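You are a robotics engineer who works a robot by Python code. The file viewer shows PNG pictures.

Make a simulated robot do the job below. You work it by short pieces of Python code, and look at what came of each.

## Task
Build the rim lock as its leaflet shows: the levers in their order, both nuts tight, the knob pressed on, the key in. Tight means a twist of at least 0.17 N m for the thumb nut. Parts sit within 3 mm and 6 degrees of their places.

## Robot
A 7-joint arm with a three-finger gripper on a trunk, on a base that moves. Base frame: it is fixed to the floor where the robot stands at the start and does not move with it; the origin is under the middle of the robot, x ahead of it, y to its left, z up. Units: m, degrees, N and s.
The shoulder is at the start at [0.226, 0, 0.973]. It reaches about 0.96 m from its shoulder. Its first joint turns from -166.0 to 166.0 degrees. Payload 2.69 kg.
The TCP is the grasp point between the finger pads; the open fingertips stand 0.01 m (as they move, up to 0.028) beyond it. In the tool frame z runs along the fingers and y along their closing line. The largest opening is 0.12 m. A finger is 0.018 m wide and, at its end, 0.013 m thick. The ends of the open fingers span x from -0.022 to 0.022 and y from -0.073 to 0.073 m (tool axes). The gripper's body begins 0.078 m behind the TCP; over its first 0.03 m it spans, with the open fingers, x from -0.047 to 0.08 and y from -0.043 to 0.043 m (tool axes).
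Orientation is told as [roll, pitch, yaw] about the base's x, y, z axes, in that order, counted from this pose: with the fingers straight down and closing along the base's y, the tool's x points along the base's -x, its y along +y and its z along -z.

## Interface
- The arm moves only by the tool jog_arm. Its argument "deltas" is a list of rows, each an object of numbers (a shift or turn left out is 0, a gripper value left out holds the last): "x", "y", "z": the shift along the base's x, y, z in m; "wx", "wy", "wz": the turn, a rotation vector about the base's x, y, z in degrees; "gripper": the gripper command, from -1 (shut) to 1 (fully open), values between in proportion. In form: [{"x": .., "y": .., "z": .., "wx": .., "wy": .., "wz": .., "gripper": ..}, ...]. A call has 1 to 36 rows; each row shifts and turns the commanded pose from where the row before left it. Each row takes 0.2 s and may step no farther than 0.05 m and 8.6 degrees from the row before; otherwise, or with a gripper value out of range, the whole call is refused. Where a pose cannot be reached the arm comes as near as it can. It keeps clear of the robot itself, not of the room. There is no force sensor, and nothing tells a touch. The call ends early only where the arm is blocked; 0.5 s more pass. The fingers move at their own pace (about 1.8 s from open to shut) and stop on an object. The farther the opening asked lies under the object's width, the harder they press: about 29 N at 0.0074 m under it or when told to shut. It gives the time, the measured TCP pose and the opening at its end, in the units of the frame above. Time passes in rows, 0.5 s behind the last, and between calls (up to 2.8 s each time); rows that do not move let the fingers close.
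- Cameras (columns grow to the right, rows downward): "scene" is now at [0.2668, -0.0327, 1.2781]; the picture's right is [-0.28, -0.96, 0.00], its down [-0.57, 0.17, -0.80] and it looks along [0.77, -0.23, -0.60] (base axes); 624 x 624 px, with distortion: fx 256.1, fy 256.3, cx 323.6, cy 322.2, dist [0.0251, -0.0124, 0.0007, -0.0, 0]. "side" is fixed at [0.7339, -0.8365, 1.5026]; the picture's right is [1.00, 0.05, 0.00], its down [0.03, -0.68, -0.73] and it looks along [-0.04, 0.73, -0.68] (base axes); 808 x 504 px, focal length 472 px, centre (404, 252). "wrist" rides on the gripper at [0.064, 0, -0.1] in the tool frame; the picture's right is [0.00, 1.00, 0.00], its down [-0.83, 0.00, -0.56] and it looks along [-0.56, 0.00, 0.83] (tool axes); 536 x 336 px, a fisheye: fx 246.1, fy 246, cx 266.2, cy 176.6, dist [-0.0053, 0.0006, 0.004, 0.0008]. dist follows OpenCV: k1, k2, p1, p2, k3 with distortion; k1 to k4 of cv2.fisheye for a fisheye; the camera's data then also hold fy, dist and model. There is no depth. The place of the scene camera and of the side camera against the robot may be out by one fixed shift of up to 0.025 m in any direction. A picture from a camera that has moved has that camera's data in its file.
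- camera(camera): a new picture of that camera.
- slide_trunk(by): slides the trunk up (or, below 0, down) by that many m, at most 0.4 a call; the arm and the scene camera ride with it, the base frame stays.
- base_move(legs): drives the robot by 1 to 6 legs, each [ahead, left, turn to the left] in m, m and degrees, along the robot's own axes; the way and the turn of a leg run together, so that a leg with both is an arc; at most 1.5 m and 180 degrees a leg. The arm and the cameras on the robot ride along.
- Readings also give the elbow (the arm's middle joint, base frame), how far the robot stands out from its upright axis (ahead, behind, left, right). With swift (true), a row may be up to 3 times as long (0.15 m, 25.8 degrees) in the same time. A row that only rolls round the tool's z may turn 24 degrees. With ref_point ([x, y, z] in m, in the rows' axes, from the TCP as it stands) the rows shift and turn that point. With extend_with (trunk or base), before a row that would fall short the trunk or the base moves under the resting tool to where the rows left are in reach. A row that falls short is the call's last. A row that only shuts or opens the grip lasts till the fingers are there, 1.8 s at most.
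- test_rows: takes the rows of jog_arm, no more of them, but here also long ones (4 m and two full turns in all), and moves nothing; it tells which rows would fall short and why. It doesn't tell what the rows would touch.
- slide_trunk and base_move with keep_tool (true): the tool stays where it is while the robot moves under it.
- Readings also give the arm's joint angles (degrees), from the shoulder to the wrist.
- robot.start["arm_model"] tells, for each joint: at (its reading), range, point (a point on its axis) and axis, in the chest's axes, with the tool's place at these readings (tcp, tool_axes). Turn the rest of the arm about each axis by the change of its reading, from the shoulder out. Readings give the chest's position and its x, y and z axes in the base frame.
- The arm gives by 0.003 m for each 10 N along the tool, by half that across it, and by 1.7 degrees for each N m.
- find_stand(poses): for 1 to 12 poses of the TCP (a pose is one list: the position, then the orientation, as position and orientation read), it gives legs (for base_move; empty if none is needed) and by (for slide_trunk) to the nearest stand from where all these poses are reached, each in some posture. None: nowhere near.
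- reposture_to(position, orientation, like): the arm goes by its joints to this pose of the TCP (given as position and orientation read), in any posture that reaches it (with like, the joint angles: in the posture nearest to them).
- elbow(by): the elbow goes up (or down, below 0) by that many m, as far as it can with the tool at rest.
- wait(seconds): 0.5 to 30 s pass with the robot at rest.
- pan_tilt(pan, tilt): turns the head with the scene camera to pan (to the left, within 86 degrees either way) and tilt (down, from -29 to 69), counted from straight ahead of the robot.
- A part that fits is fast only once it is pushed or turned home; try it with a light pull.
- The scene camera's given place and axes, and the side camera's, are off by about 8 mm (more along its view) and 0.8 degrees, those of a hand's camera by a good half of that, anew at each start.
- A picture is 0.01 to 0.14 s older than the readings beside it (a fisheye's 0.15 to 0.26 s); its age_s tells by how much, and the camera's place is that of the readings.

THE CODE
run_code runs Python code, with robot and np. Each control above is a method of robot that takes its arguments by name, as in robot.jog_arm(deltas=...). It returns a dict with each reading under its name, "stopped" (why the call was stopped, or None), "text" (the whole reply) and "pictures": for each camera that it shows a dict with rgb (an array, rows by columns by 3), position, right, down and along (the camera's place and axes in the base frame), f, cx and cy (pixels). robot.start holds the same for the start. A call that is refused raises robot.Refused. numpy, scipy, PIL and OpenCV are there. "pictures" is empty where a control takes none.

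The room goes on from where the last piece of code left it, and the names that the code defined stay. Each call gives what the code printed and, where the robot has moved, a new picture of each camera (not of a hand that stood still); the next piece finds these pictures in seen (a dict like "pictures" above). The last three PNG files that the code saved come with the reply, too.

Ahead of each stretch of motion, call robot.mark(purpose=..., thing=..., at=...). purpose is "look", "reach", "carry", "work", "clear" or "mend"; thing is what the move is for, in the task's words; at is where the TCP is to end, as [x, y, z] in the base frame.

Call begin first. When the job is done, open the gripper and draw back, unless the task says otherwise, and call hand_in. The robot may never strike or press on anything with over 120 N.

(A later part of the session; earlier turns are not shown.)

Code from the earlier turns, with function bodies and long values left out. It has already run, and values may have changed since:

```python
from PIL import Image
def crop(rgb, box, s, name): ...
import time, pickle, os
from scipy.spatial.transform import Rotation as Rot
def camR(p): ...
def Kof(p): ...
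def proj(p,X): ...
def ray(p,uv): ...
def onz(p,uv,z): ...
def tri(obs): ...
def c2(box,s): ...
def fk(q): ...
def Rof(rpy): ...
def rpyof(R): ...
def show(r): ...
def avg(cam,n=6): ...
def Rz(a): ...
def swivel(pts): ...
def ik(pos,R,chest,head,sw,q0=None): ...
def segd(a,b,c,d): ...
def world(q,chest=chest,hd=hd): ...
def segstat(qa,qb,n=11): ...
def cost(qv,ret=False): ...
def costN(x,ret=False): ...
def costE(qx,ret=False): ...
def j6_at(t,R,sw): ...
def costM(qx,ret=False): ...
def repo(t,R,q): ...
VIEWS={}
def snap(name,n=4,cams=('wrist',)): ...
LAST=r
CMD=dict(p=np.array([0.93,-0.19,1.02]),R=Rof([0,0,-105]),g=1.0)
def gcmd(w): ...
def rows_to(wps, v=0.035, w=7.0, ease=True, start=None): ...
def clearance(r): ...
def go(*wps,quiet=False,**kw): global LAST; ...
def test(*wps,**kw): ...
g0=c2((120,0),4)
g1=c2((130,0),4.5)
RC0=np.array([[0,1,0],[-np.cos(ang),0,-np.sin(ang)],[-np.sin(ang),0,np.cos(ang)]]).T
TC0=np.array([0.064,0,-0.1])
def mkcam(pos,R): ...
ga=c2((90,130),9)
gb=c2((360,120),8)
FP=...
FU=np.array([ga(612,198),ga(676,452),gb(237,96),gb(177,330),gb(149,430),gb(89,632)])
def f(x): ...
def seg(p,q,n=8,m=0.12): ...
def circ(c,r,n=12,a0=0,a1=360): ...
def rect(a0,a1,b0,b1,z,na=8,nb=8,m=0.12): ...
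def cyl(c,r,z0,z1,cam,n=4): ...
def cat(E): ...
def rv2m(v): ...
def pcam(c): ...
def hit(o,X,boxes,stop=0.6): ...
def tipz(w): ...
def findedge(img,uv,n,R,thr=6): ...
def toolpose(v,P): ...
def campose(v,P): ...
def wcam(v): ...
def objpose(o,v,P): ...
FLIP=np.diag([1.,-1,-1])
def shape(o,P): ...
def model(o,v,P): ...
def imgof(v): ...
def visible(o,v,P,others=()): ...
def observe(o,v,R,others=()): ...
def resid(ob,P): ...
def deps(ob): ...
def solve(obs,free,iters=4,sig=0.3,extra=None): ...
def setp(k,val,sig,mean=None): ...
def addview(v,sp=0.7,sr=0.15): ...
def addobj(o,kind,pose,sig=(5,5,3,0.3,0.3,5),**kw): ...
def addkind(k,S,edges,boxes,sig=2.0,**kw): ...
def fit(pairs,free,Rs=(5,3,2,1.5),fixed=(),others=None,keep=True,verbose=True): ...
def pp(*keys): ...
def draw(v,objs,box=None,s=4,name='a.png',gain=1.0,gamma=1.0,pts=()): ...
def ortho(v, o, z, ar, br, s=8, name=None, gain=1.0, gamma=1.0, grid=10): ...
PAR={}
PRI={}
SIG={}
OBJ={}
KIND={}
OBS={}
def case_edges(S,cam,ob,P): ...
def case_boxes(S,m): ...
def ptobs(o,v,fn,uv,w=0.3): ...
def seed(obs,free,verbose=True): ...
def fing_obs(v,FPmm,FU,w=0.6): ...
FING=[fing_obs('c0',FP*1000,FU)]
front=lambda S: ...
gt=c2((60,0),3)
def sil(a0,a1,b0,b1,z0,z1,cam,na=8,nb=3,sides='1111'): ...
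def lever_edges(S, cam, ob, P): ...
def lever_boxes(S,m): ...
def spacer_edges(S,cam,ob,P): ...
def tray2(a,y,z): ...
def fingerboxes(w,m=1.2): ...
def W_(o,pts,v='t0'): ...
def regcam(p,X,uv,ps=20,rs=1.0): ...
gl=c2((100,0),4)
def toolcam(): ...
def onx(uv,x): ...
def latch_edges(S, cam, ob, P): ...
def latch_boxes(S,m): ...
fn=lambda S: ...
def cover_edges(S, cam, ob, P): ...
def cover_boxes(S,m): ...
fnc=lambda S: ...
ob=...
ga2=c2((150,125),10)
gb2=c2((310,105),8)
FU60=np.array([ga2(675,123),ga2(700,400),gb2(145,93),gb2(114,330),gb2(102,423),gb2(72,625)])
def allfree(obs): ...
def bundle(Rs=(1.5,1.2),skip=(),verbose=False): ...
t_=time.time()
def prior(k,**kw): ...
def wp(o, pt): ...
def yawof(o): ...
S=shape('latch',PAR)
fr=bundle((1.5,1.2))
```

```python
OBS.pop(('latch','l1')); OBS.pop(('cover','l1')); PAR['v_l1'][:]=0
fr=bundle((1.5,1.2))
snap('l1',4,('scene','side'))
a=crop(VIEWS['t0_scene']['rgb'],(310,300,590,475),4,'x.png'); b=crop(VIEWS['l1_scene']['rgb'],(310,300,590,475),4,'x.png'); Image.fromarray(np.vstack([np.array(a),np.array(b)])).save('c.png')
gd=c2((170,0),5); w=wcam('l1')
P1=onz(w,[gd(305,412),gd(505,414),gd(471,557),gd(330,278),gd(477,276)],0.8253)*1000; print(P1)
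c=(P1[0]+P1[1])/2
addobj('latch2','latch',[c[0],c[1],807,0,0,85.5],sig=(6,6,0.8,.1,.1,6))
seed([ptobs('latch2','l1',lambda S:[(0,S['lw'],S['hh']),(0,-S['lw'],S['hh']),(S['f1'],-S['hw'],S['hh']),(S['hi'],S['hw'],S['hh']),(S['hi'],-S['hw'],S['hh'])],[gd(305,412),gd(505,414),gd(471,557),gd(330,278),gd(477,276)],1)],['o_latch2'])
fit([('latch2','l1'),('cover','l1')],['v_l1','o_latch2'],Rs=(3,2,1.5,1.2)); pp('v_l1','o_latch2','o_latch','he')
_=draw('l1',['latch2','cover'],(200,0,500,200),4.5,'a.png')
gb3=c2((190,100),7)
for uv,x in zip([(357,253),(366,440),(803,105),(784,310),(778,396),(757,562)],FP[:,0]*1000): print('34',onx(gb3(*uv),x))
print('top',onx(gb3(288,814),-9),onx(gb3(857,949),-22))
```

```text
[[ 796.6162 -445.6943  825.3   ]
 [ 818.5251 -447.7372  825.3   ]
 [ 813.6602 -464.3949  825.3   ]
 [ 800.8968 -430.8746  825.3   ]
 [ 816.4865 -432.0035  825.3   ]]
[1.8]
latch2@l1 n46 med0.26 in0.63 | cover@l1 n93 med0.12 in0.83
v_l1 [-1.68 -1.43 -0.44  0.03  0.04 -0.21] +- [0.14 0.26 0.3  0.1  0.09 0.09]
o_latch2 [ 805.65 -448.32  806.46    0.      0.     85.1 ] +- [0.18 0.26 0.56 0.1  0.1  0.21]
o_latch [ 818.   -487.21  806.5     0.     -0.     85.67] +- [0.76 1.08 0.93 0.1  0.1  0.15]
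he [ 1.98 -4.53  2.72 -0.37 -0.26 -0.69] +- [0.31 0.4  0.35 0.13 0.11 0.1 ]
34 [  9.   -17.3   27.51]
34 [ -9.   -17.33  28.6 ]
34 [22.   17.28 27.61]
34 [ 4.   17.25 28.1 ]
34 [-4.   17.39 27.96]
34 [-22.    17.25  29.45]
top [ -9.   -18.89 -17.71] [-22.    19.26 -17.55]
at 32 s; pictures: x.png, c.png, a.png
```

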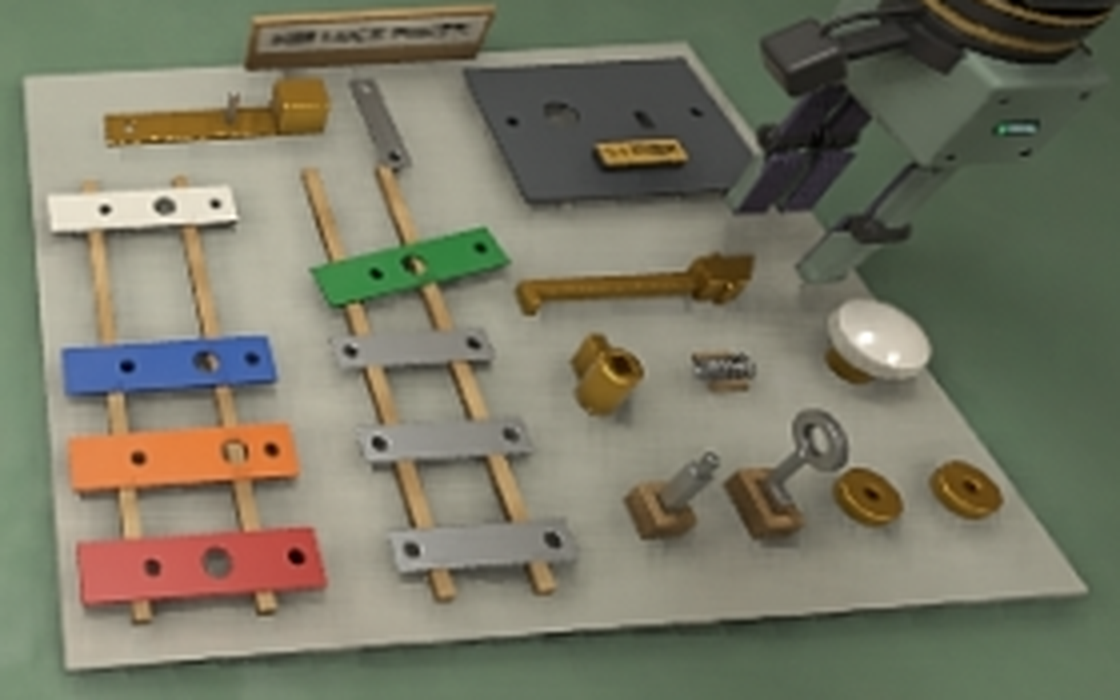

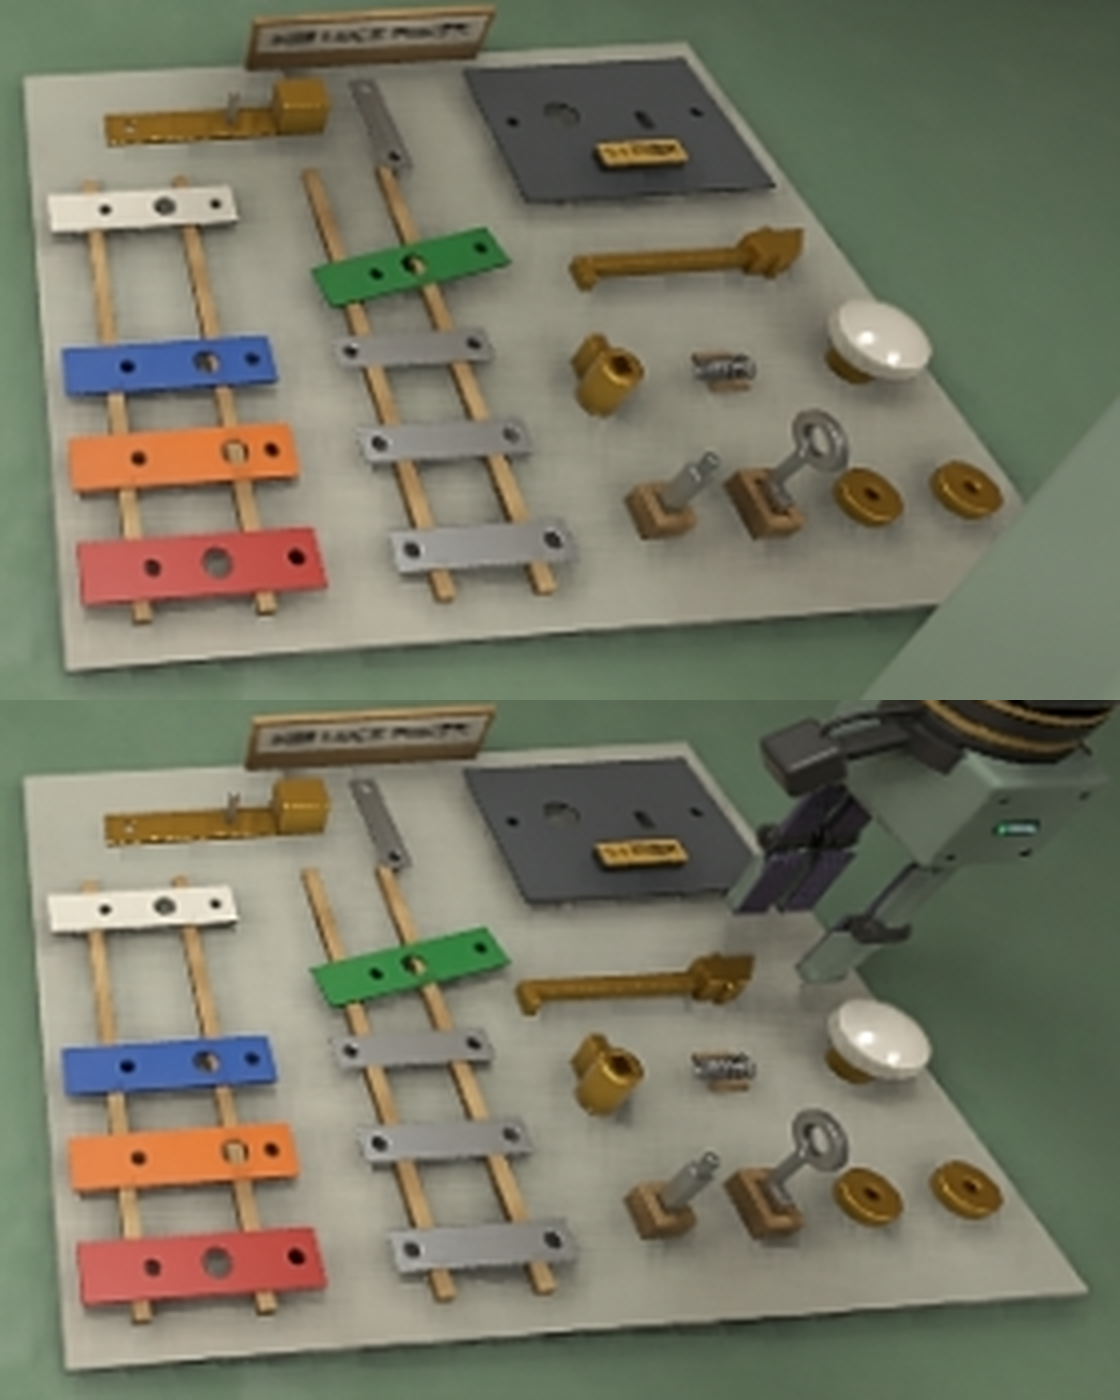

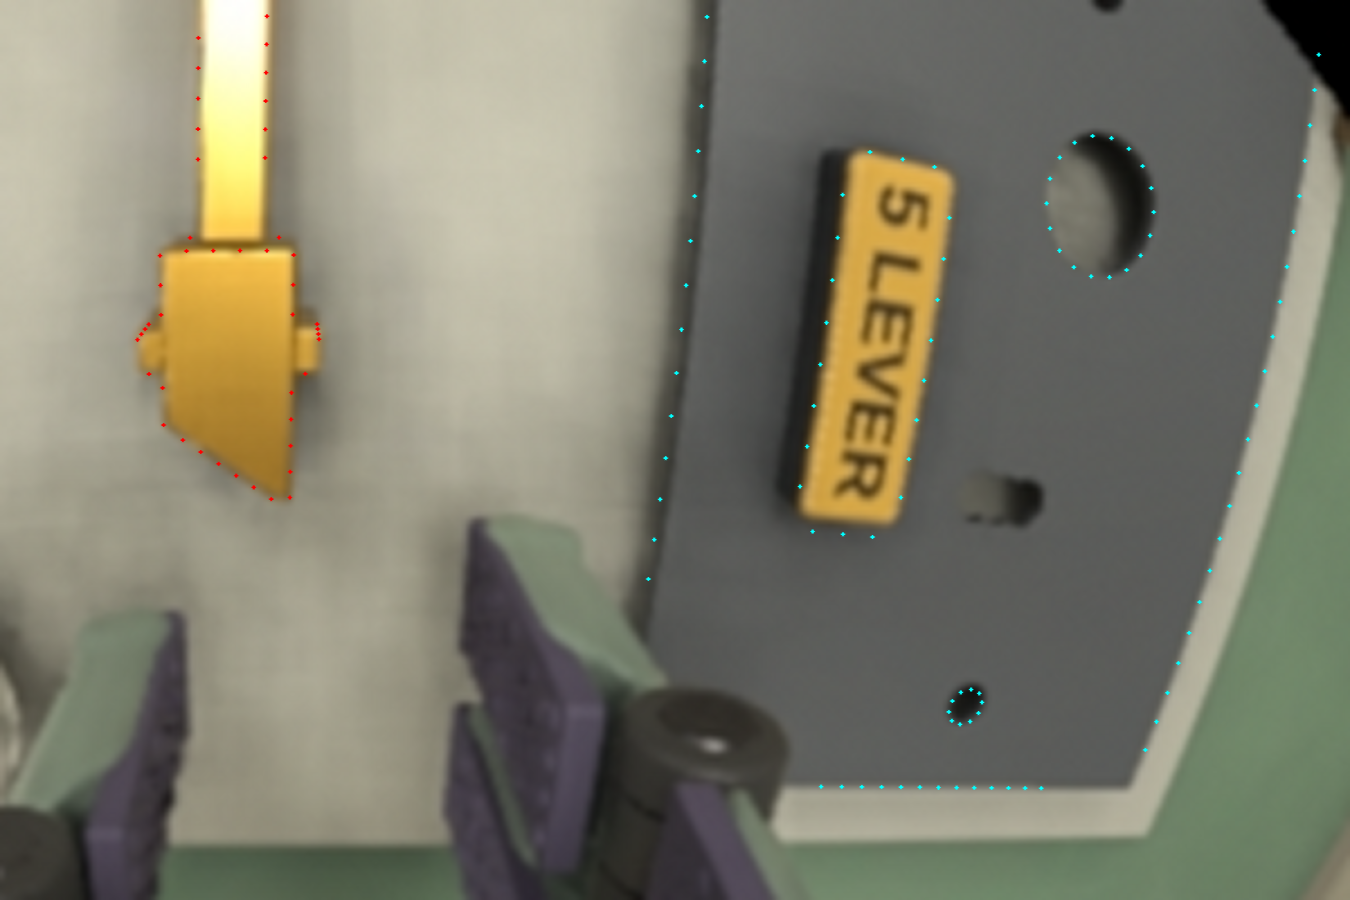

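```python
PAR['s_cover'][KIND['cover']['names'].index('la0')]=-24
fr=bundle((2.5,1.5,1.2)); pp('v_l0','v_l1','o_latch2','o_latch','s_latch','s_cover','he')
TIPW=[0,8,16,26,34,45,60,90,120]; TIPZ=[25.7,26.6,27.3,27.9,28.05,27.8,26.65,21,10]
S=shape('latch2',PAR); dv=PAR['v_l1'][:3]/1000*0.5
pg=wp('latch2',(2,1.6,S['hh']+27.5-4.0))-dv
go((pg+[0,0,0.011],yawof('latch2')),(pg,None,None,0.006)); snap('l2',6); addview('l2',1.0)
fit([('latch2','l2'),('cover','l2')],['v_l2'],Rs=(4,2.5,1.5)); pp('v_l2')
def inhand(o,v,pt=(0,0,0)):
    tp,tR=toolpose(v,PAR); t,R=objpose(o,v,PAR); Rr=FLIP@tR.T@R
    return (FLIP@tR.T@(t+R@np.array(pt,float)-tp)).round(2), Rot.from_matrix(Rr).as_euler('xyz',degrees=True).round(2)
print(inhand('latch2','l2',(2,0,S['hh'])))
_=draw('l2',['latch2','cover'],(190,60,400,240),6,'a.png')
```

```text
v_l0 [ 0.5   0.37 -0.03 -0.01 -0.08  0.11] +- [0.45 0.47 0.49 0.13 0.12 0.1 ]
v_l1 [-0.72 -0.89 -0.12  0.03  0.01 -0.11] +- [0.51 0.49 0.5  0.12 0.12 0.12]
o_latch2 [ 806.6  -447.35  806.69    0.01    0.     84.95] +- [0.53 0.6  0.71 0.1  0.1  0.24]
o_latch [ 819.14 -485.57  807.32    0.01    0.     85.72] +- [0.56 0.86 0.76 0.1  0.1  0.13]
s_latch {'tl': 111.54, 'hk': 5.6, 'hy': 11.89, 'bw': 3.78, 'bh': 11.34, 'hi': 14.94, 'hw': 7.83, 'hh': 18.4, 'lg': 3.68, 'lw': 11.06, 'n1': -7.35, 'f1': -18.62}
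s_cover {'L': 75.0, 'W': 54.99, 't': 3.57, 'h1': 60.21, 'h2': -57.98, 'hy': -6.14, 'r': 3.5, 'fa': 27.28, 'fy': -10.11, 'R': 10.97, 'la0': -24.24, 'la1': 25.27, 'lb0': 24.35, 'lb1': 40.08, 'lh': 10.83}
he [ 1.95 -4.81  2.65 -0.46 -0.23 -0.73] +- [0.3  0.37 0.34 0.12 0.1  0.09]
t 33.2 stop None pos [0.8048, -0.446, 0.8484] err [-0.8 -1.2 -0.2] [-0.1 -0.3  0.2] w 0.034 q [58.5, 94.7, -84.7, 101.2, -84.4, 94.1, -82.6] chest z 1.0201 leaf 0.373
latch2@l2 n65 med0.29 in0.66 | cover@l2 n110 med0.16 in0.98
v_l2 [-0.67 -0.42 -0.88 -0.14 -0.06  0.1 ] +- [0.06 0.13 0.18 0.07 0.07 0.05]
(array([  0.05,  -1.88, -22.68]), array([ 0.08, -0.14, -0.1 ]))
at 33 s; pictures: scene, wrist, side, a.png
```

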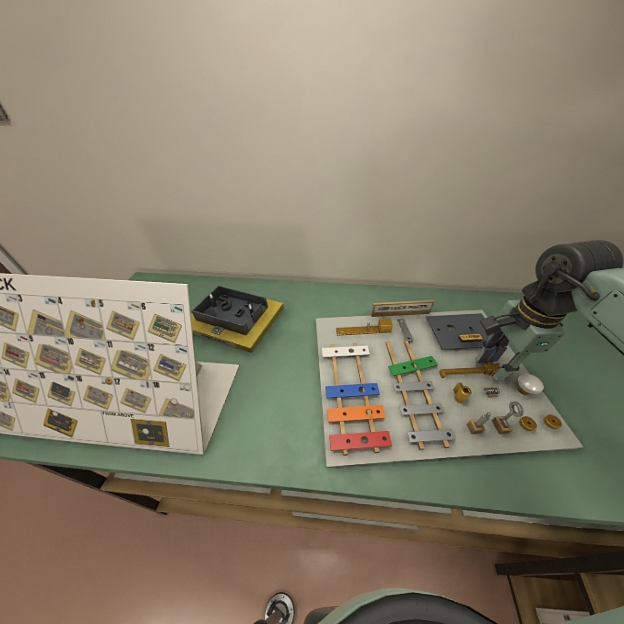

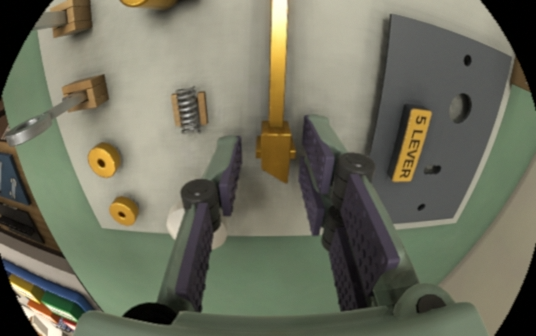

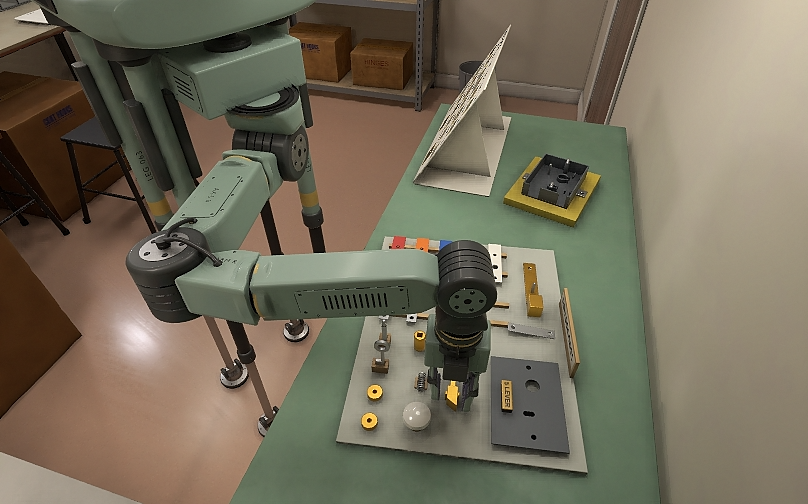

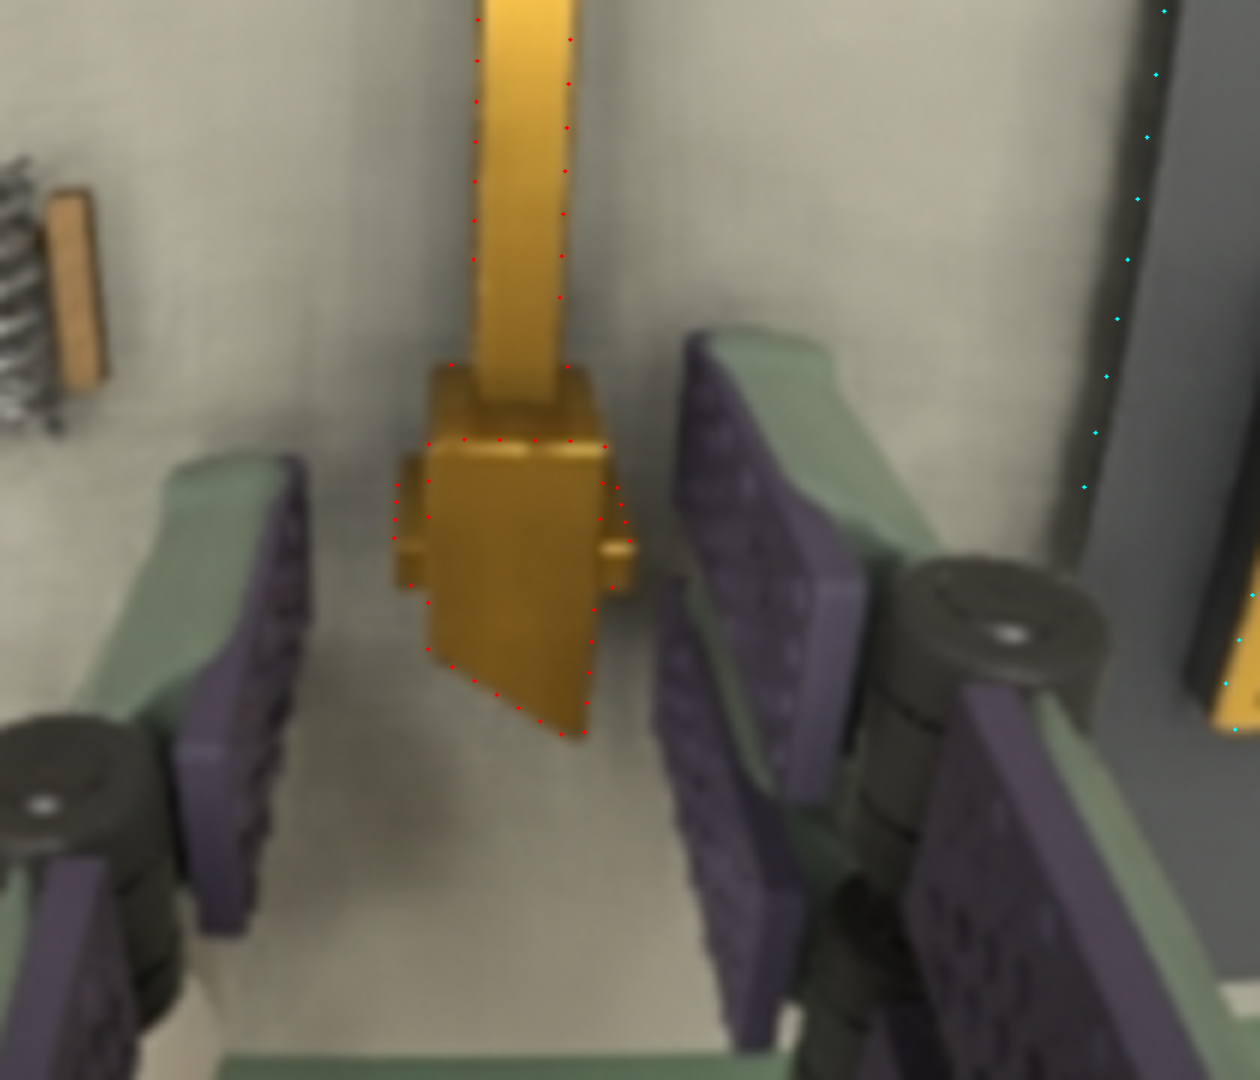

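```python
def grip(w,hold=0):
    global LAST
    g=gcmd(w); r=robot.jog_arm(deltas=[{'gripper':g}]+[{}]*hold if False else [{'gripper':g}]+[{'x':0.0}]*hold); LAST=r; CMD['g']=g
    print('t',r['clock'],'grip',r['gripper_width'],r['stopped'],'err',((np.array(r['position'])-CMD['p'])*1000).round(1)); return r
grip(0.010); snap('l3',6); addview('l3',1.0)
_=crop(VIEWS['l3']['rgb'],(190,60,400,240),6,'a.png')
```

```text
t 34.2 grip 0.0191 None err [-0.8 -1.3 -0.3]
at 34 s; pictures: scene, wrist, side, a.png
```

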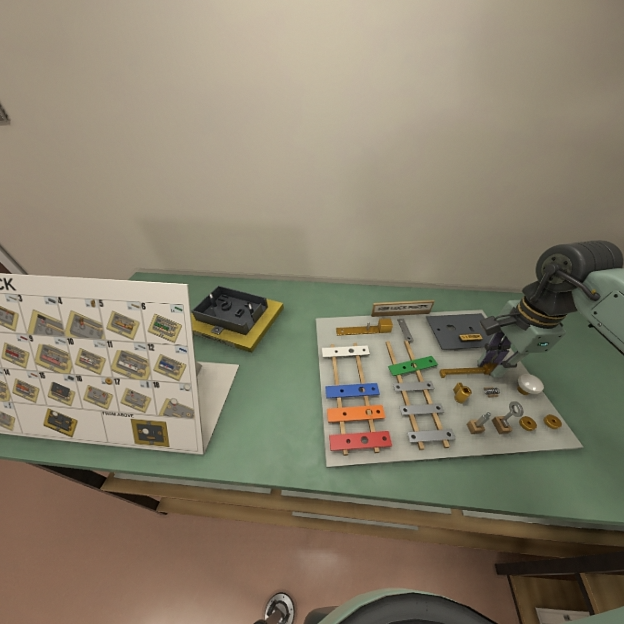

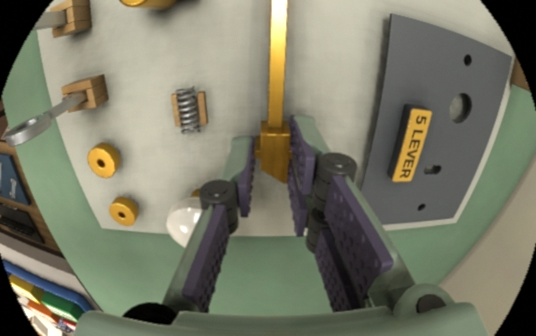

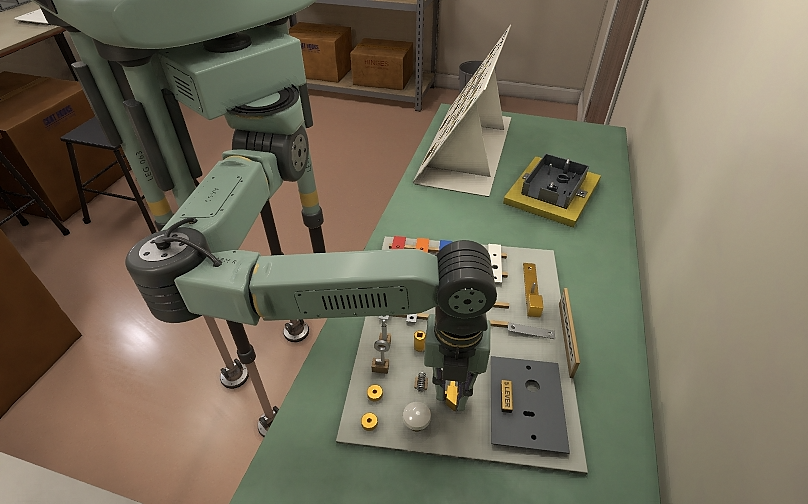

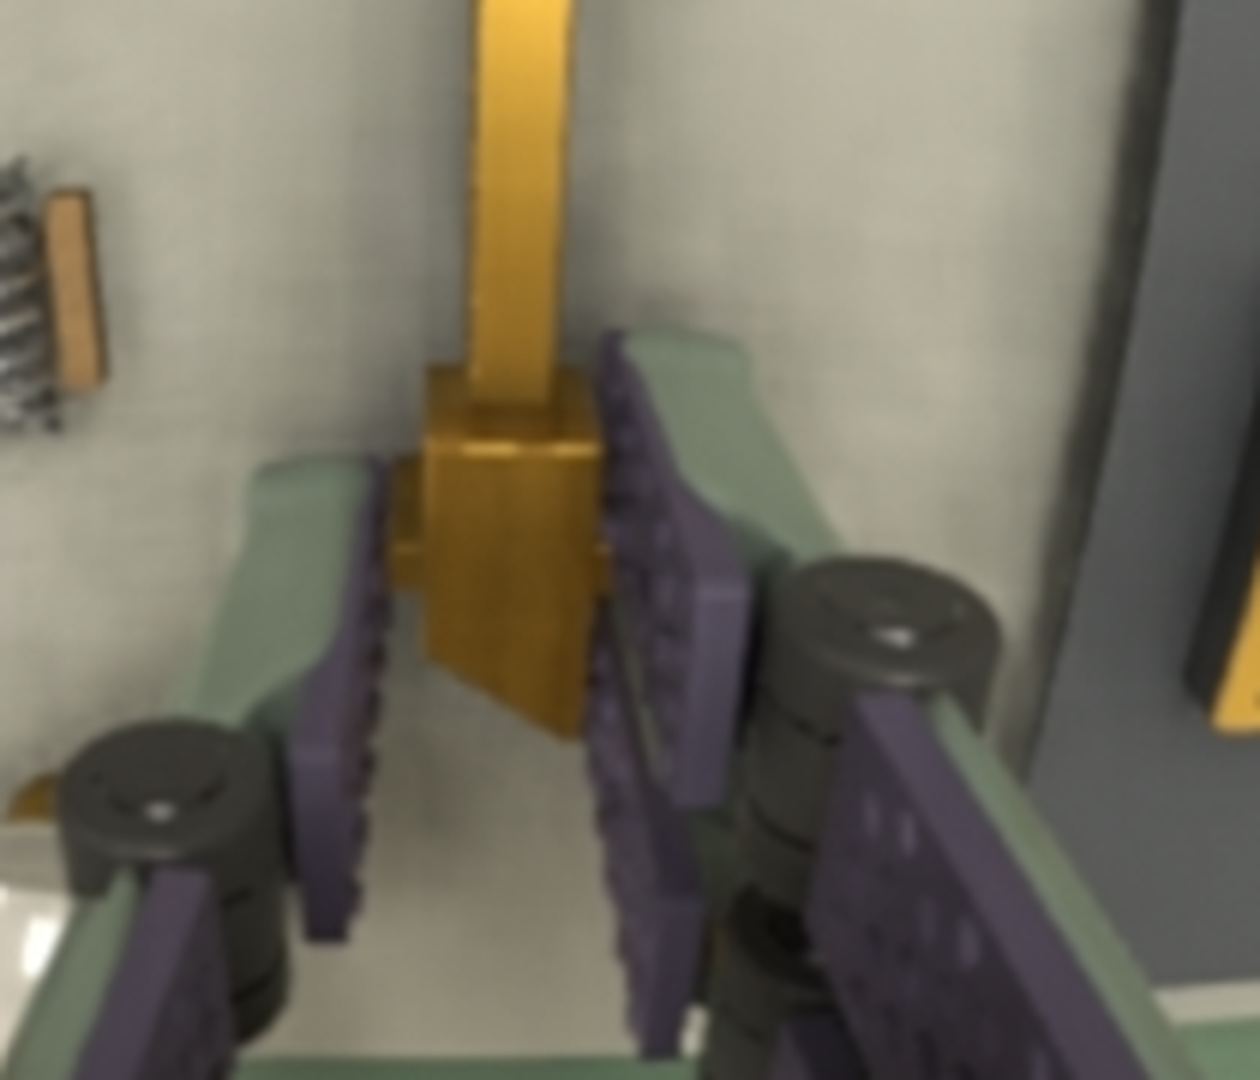

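```python
robot.mark(purpose='carry',thing='latch',at=[float(v) for v in wp('case',(-69.3,-36.6,58))])
p0=CMD['p'].copy(); ph=wp('case',(-69.3,-36.6,78.5))
go((p0+[0,0,0.012],None,None,0.012),(p0+[0.005,0.02,0.06],None,None,0.03),((0.93,-0.2,0.935),-105,None,0.045),(ph+[-0.01,-0.03,0.02],-117,None,0.04),(ph,yawof('case'),None,0.02)); snap('l4',6); addview('l4',1.0)
addobj('latchH','latch',[-1.85,-1.55,-41.1,0,0,0],sig=(1.5,.5,1.5,1,2,1),held=True,fm=0.3)
fit([('case','l4')],['v_l4'],Rs=(4,2.5,1.5),others={'l4':['latchH']}); fit([('latchH','l4')],['o_latchH'],Rs=(3,2,1.2)); pp('v_l4','o_latchH')
_=draw('l4',['case','latchH'],(130,0,390,220),5,'a.png',gamma=0.8)
```

```text
t 38.4 stop None pos [1.065, 0.0489, 0.9004] err [-0.4 -1.4 -0.7] [0.  0.  0.2] w 0.0191 q [-14.5, 105.5, -92.8, 73.0, -74.4, 92.0, -14.4] chest z 1.02 leaf 0.192
case@l4 n102 med0.11 in1.00
latchH@l4 n48 med0.13 in0.98
v_l4 [-0.06  0.59 -1.16 -0.05  0.06  0.03] +- [0.18 0.17 0.14 0.09 0.08 0.07]
o_latchH [ -1.62  -1.54 -40.07  -0.18  -0.95  -0.25] +- [0.59 0.14 0.79 0.48 0.79 0.13]
at 38 s; pictures: scene, wrist, side, a.png
```

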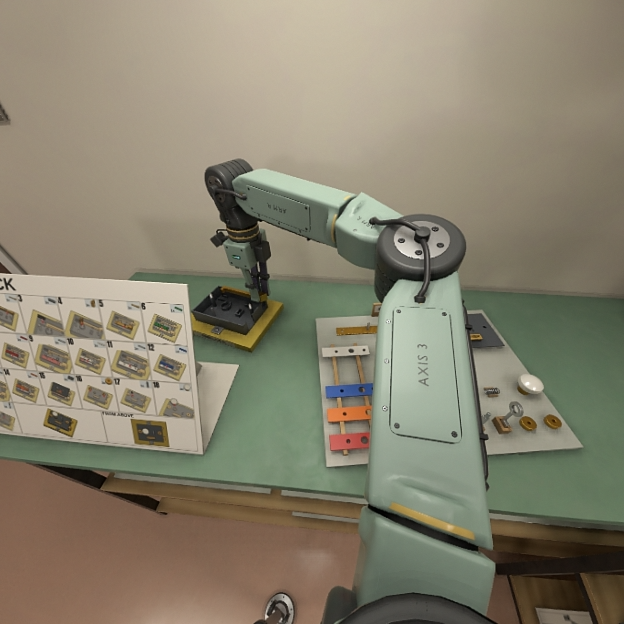

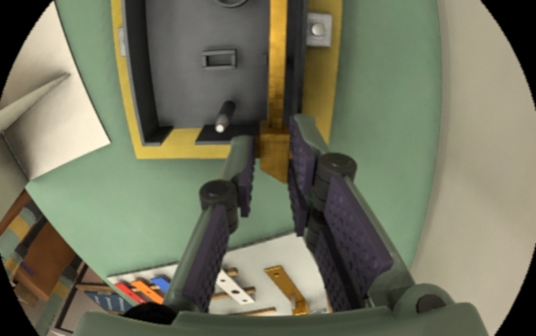

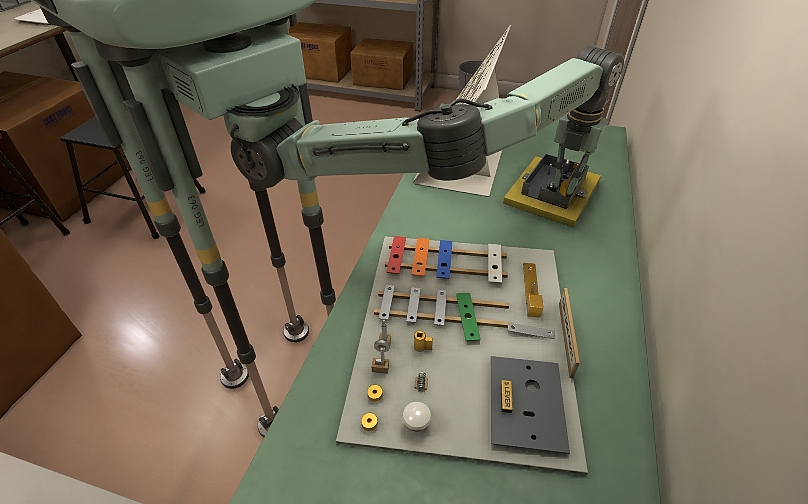

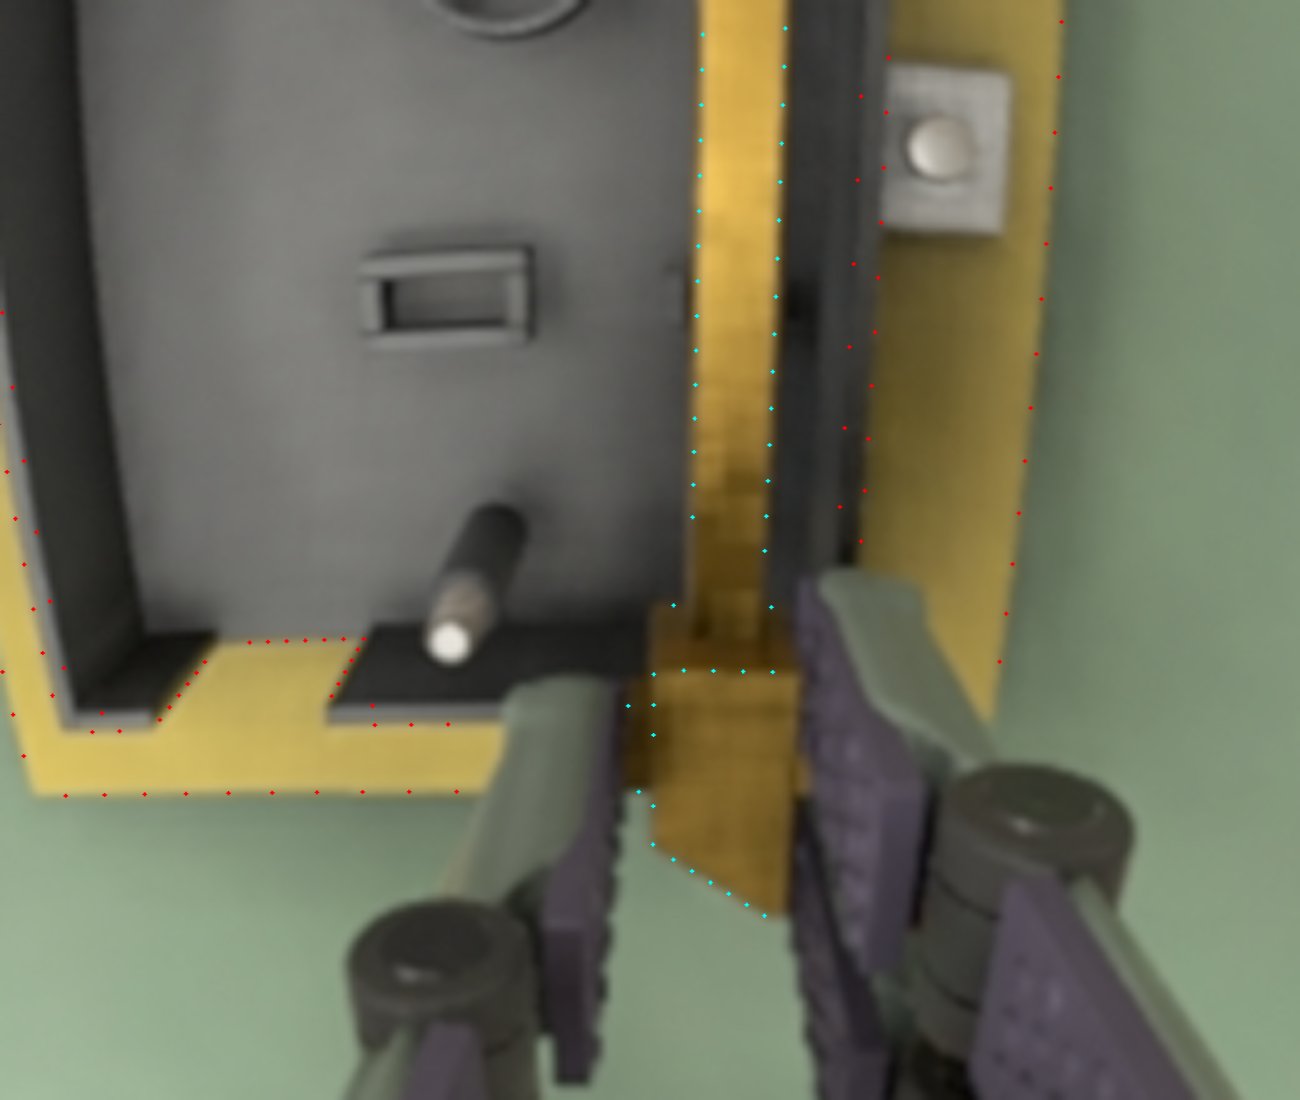

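```python
def observe(o,v,R,others=()):
    uv,n,ok=visible(o,v,PAR,others); idx=np.where(ok)[0]
    if len(idx)==0: return None
    off,g,good=findedge(imgof(v),uv[idx],n[idx],R,OBJ[o].get('thr',6)); idx=idx[good]
    return dict(o=o,v=v,idx=idx,uv=uv[idx]+n[idx]*off[good,None],n=n[idx],w=np.clip(g[good]/30,0.3,1))
def guts_edges(S,cam,ob,P):
    E=[]
    for s in (1,-1):
        y0=S['py']+s*S['pg']; y1=y0+s*S['pt']
        E+=[seg((S['pa']-3,y,S['ph']),(S['pa']+3,y,S['ph']),3,.2) for y in (y0,y1)]
        E+=[seg((S['pa']+3,(y0+y1)/2-.2,z),(S['pa']+3,(y0+y1)/2+.2,z),1,.5) for z in (0,S['ph'])]+[seg((S['pa']+3,y,1),(S['pa']+3,y,S['ph']),2,.3) for y in (y0,y1)]
        y0=S['ry']+s*S['rg']; y1=y0+s*S['rt']
        E+=[seg((46,y,S['rh']),(65,y,S['rh']),6) for y in (y0,y1)]
    c=(S['fa'],S['fy'],S['fh']); E+=[circ(c,S['fr'],16,-45,225),circ(c,S['fr']+S['ft'],16,-45,225)]
    for s in (1,-1): E+=[seg((S['fa']+s*a,S['fy']-12,S['fh']),(S['fa']+s*a,S['fy']-17,S['fh']),3) for a in (S['fg'],S['fg']+S['ft'])]
    for t in (0,S['wt']): E+=rect(S['wa']-S['wl']-t,S['wa']+S['wl']+t,S['wy0']-t,S['wy1']+t,S['wh'],2,5,.3)
    E+=[seg((S['wa']+S['wl']+S['wt'],S['wy0'],0),(S['wa']+S['wl']+S['wt'],S['wy1'],0),4)]
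    E+=cyl((S['va'],S['vy']),S['vr'],2,S['vh']-3,cam,5)+[circ((S['va'],S['vy'],S['vh']),S['vt'],8)]
    for a in (S['s1'],S['s2']):
        E+=cyl((a,S['sy']),S['sR'],2,28,cam,5)+cyl((a,S['sy']),S['sr'],32,S['sh']-1,cam,3)+[circ((a,S['sy'],S['sh']),S['st'],10)]
    return E
def guts_boxes(S,m): return [(S['va']-2.5-m,S['va']+2.5+m,S['vy']-2.5-m,S['vy']+2.5+m,0,S['vh']+m)] if m>0 else [(S['wa']-S['wl']-S['wt']-m,S['wa']+S['wl']+S['wt']+m,S['wy0']-S['wt']-m,S['wy1']+S['wt']+m,0,S['wh']+m)]
addkind('guts',dict(py=-38.2,pg=(4.9,.7),pt=(2.7,.5),pa=-22,ph=7,ry=-38.2,rg=(6.6,.7),rt=(2.5,.5),rh=(6,1),fa=27.2,fy=-10.1,fh=8,fr=(11.2,.7),ft=(2.3,.5),fg=(5.5,.7),wa=-22.7,wl=(3.8,.7),wy0=-9.8,wy1=6.8,wt=(2.6,.5),wh=8,
   va=35,vy=26.8,vr=(2.4,.4),vh=29,vt=(1.7,.4),s1=59.5,s2=-59,sy=-6,sR=(4.5,.7),sr=(3,.4),sh=43,st=(2.5,.4)),guts_edges,guts_boxes,sig=2)
addobj('guts','guts',np.zeros(6),sig=np.zeros(6),on='case',thr=2.5)
_cb=case_boxes
KIND['case']['boxes']=lambda S,m:_cb(S,m)[:-2]+([(-64,-54,-11,-1,0,44),(54,64,-11,-1,0,44)] if m<0 else [])
OBJ['case']['om']=0.5
Sg=shape('guts',PAR)
gl4=c2((130,0),5)
ob=[ptobs('guts','c1',lambda S:[(S['va'],S['vy'],S['vh']),(S['s1'],S['sy'],S['sh'])],[g1(496,449),g1(756,289)],1),ptobs('guts','c0',lambda S:[(S['s2'],S['sy'],S['sh'])],[g0(614,452)],1),ptobs('guts','l4',lambda S:[(S['s2'],S['sy'],S['sh'])],[gl4(450,642)],1)]
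seed(ob,['s_guts']); 
fit([('guts','c0'),('guts','c1'),('guts','l4')],['s_guts'],Rs=(1.5,1.2,1.2),others={'c0':['case'],'c1':['case'],'l4':['case','latchH']}); pp('s_guts'); print(dict(zip(KIND['guts']['names'],SIG['s_guts'].round(2))))
draw('c1',['guts'],(220,40,365,230),7,'a.png',gain=1.8); _=draw('c0',['guts'],(220,0,340,125),8,'b.png',gain=1.8)
```

```text
[0.2, 0.3, 0.1]
guts@c0 n105 med0.13 in0.94 | guts@c1 n188 med0.11 in0.90 | guts@l4 n68 med0.17 in0.90
s_guts {'py': -38.2, 'pg': 5.08, 'pt': 2.73, 'pa': -21.91, 'ph': 8.06, 'ry': -38.36, 'rg': 6.69, 'rt': 2.71, 'rh': 6.03, 'fa': 27.03, 'fy': -10.0, 'fh': 9.54, 'fr': 11.22, 'ft': 1.92, 'fg': 5.7, 'wa': -22.15, 'wl': 3.97, 'wy0': -9.97, 'wy1': 6.98, 'wt': 2.41, 'wh': 9.07, 'va': 34.95, 'vy': 27.08, 'vr': 2.84, 'vh': 29.15, 'vt': 1.22, 's1': 60.09, 's2': -57.95, 'sy': -6.02, 'sR': 4.71, 'sr': 3.07, 'sh': 43.09, 'st': 2.17}
{'py': np.float64(0.15), 'pg': np.float64(0.15), 'pt': np.float64(0.2), 'pa': np.float64(0.19), 'ph': np.float64(0.56), 'ry': np.float64(0.32), 'rg': np.float64(0.19), 'rt': np.float64(0.23), 'rh': np.float64(0.99), 'fa': np.float64(0.09), 'fy': np.float64(0.11), 'fh': np.float64(0.38), 'fr': np.float64(0.1), 'ft': np.float64(0.12), 'fg': np.float64(0.14), 'wa': np.float64(0.08), 'wl': np.float64(0.08), 'wy0': np.float64(0.13), 'wy1': np.float64(0.14), 'wt': np.float64(0.11), 'wh': np.float64(0.25), 'va': np.float64(0.56), 'vy': np.float64(0.21), 'vr': np.float64(0.17), 'vh': np.float64(1.91), 'vt': np.float64(0.09), 's1': np.float64(0.11), 's2': np.float64(0.15), 'sy': np.float64(0.05), 'sR': np.float64(0.09), 'sr': np.float64(0.08), 'sh': np.float64(0.3), 'st': np.float64(0.05)}
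at 38 s; pictures: a.png, b.png
```

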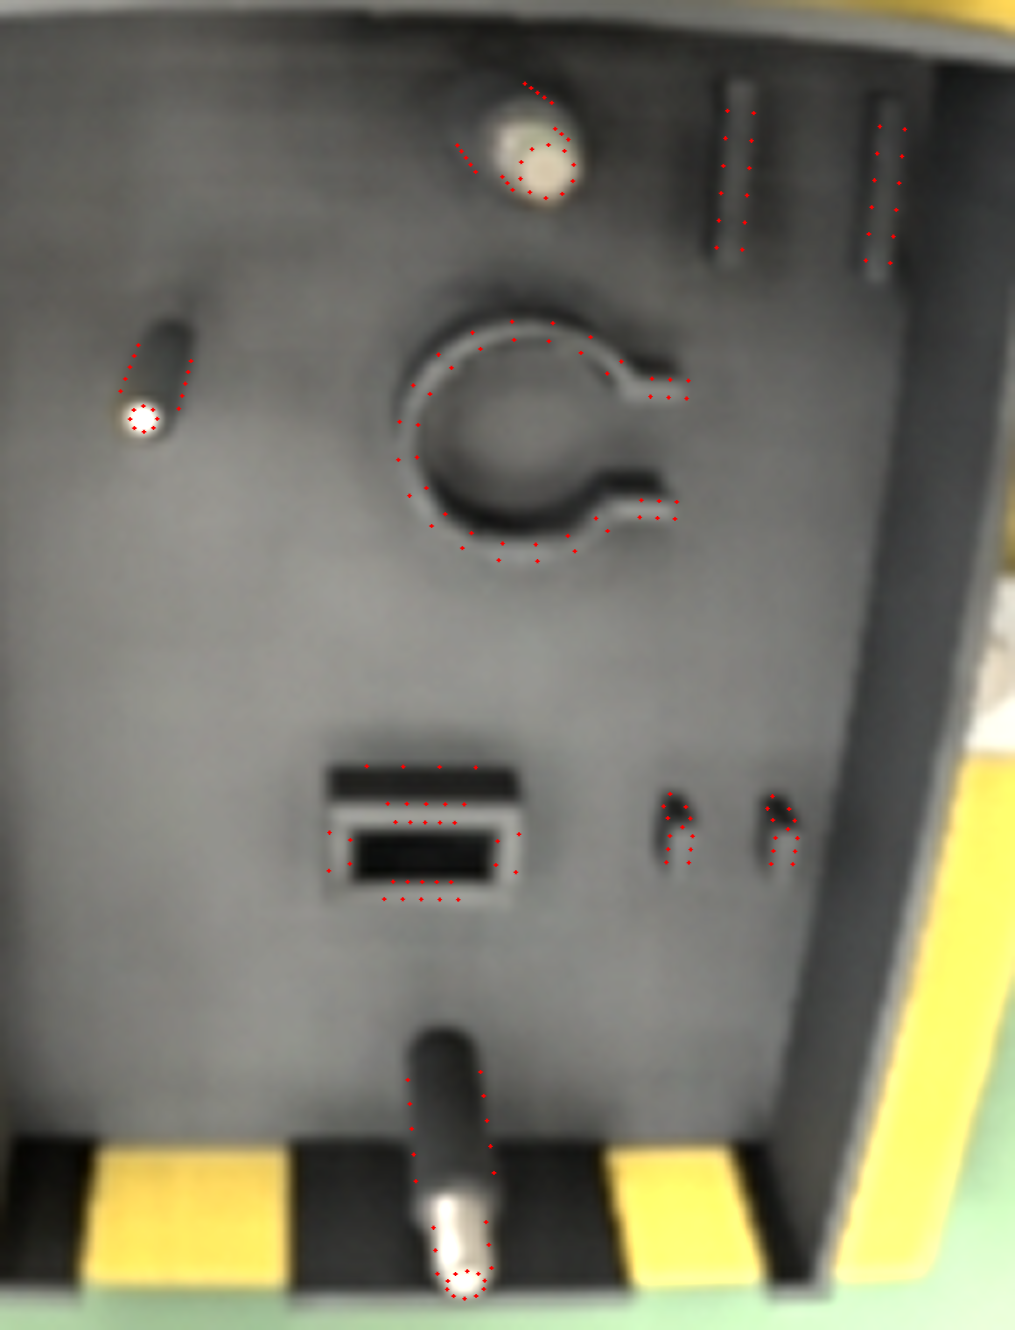

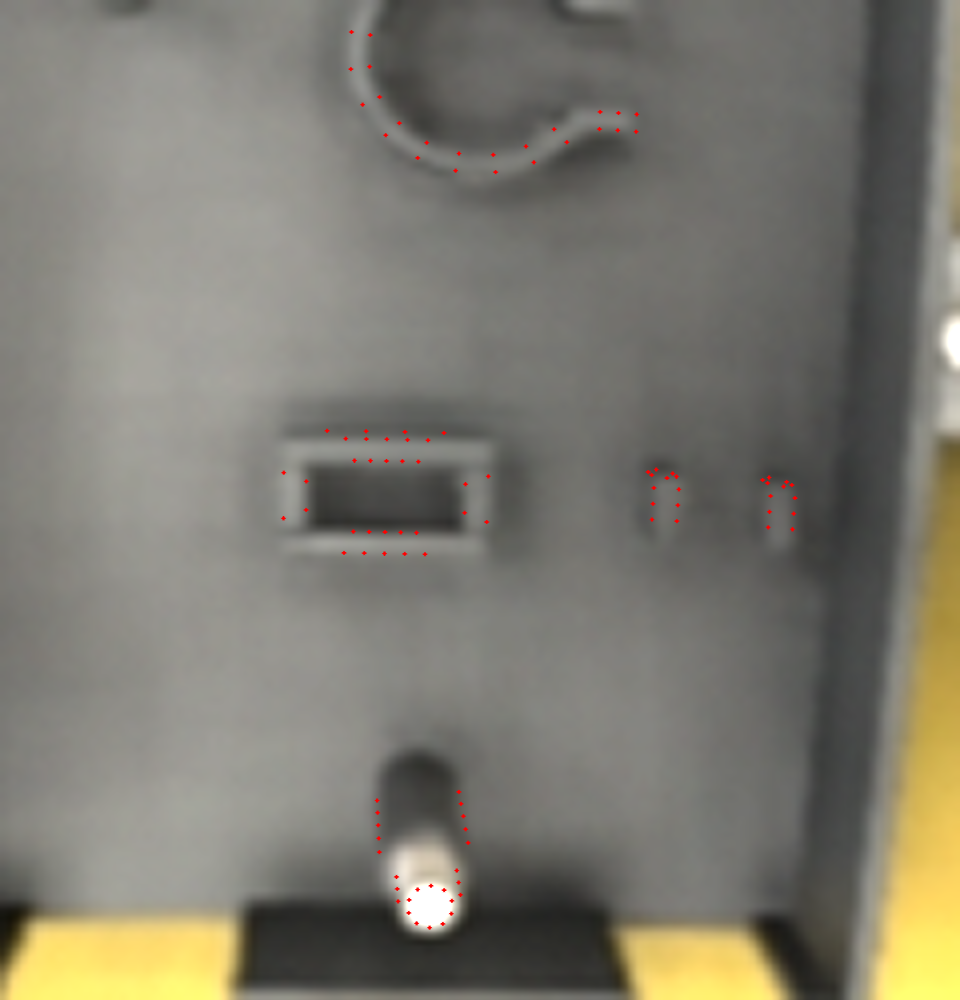

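```python
def relpose(o,v,base='case',pt=(0,0,0)):
    t,R=objpose(o,v,PAR); tb,Rb=objpose(base,v,PAR); return (Rb.T@(t+R@np.array(pt,float)-tb)).round(2), Rot.from_matrix(Rb.T@R).as_euler('xyz',degrees=True).round(2)
def tool_in(v,base='case'):
    tp,tR=toolpose(v,PAR); tb,Rb=objpose(base,v,PAR); return (Rb.T@(tp-tb)).round(2), Rot.from_matrix(Rb.T@tR@FLIP).as_euler('xyz',degrees=True).round(2)
def align(o,v,target,pt=(0,0,0),yaw=0.0,base='case',level=(False,False),tilt=(0,0)):
    # commanded pose that takes point pt of held part o to target (base's axes), as seen in view v
    t,R=objpose(o,v,PAR); tb,Rb=objpose(base,v,PAR); tp,tR=toolpose(v,PAR); X=t+R@np.array(pt,float)
    e=Rot.from_matrix(Rb.T@R).as_euler('xyz',degrees=True); e2=[tilt[0] if level[0] else e[0],tilt[1] if level[1] else e[1],e[2] if yaw is None else yaw]
    dR=Rb@Rot.from_euler('xyz',e2,degrees=True).as_matrix()@R.T; tnew=tb+Rb@np.array(target,float)+dR@(tp-X)
    pc,Rc=VIEWS[v]['cmd']; return pc+(tnew-tp)/1000, dR@Rc
setp('o_latchH',PAR['o_latchH'],(.5,.3,.25,.3,.25,1),mean=[-1.85,-1.55,-41.1,0.08,-0.14,-0.1])
def look(v,held=None,refs=('case',),Rs=(3,2,1.5),n=6,oth=(),sp=1.0,prev=None):
    snap(v,n); addview(v,sp)
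    if prev: PAR['v_'+v][:]=PAR['v_'+prev]
    fitview(v,held,refs,Rs,oth)
def fitview(v,held=None,refs=('case',),Rs=(3,2,1.5),oth=()):
    o={v:list(refs)+([held] if held else [])+list(oth)}
    fit([(q,v) for q in refs],['v_'+v],Rs=Rs,others=o)
    if held: fit([(held,v)],['o_'+held],Rs=(2.5,1.5,1.2),others={v:[]},keep=False); pp('o_'+held)
    pp('v_'+v)
fitview('l4','latchH'); print(relpose('latchH','l4'),relpose('latchH','l4',pt=(50,0,0)),tool_in('l4'))
p,R=align('latchH','l4',(-70.7,-38.15,19.0))
go((p+[0,0,0.014],R,None,0.005),(p,None,None,0.005)); look('l5','latchH',prev='l4')
print(relpose('latchH','l5'),relpose('latchH','l5',pt=(50,0,0)),tool_in('l5'))
_=draw('l5',['case','latchH'],(130,0,390,220),5,'a.png',gamma=0.8)
```

```text
case@l4 n104 med0.11 in1.00
latchH@l4 n48 med0.14 in0.96
o_latchH [ -2.32  -1.49 -40.98   0.11  -0.21  -0.35] +- [0.17 0.11 0.23 0.24 0.23 0.1 ]
v_l4 [-0.06  0.58 -1.16 -0.05  0.06  0.03] +- [0.17 0.16 0.14 0.09 0.08 0.07]
(array([-71.2 , -37.76,  36.36]), array([ 0.11, -0.12, -0.32])) (array([-21.2 , -38.04,  36.47]), array([ 0.11, -0.12, -0.32])) (array([-68.82, -36.26,  77.34]), array([-0.  ,  0.09,  0.03]))
t 39.7 stop None pos [1.0664, 0.052, 0.8917] err [0.5 1.4 7.9] [ 0.1 -0.3 -0.1] w 0.0191 q [-14.6, 104.8, -93.2, 73.2, -75.0, 91.0, -14.2] chest z 1.0201 leaf 0.189
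case@l5 n49 med0.16 in0.71
latchH@l5 n46 med0.18 in0.91
o_latchH [ -2.66  -1.39 -40.9    0.19  -0.2    0.04] +- [0.21 0.13 0.24 0.25 0.24 0.12]
v_l5 [ 0.95  0.68  0.7  -0.   -0.02 -0.07] +- [0.22 0.21 0.24 0.13 0.14 0.1 ]
(array([-70.41, -38.91,  20.94]), array([ 0.13, -0.19,  0.29])) (array([-20.41, -38.66,  21.1 ]), array([ 0.13, -0.19,  0.29])) (array([-67.75, -37.47,  61.84]), array([-0.05,  0.01,  0.25]))
at 40 s; pictures: scene, wrist, side, a.png
```

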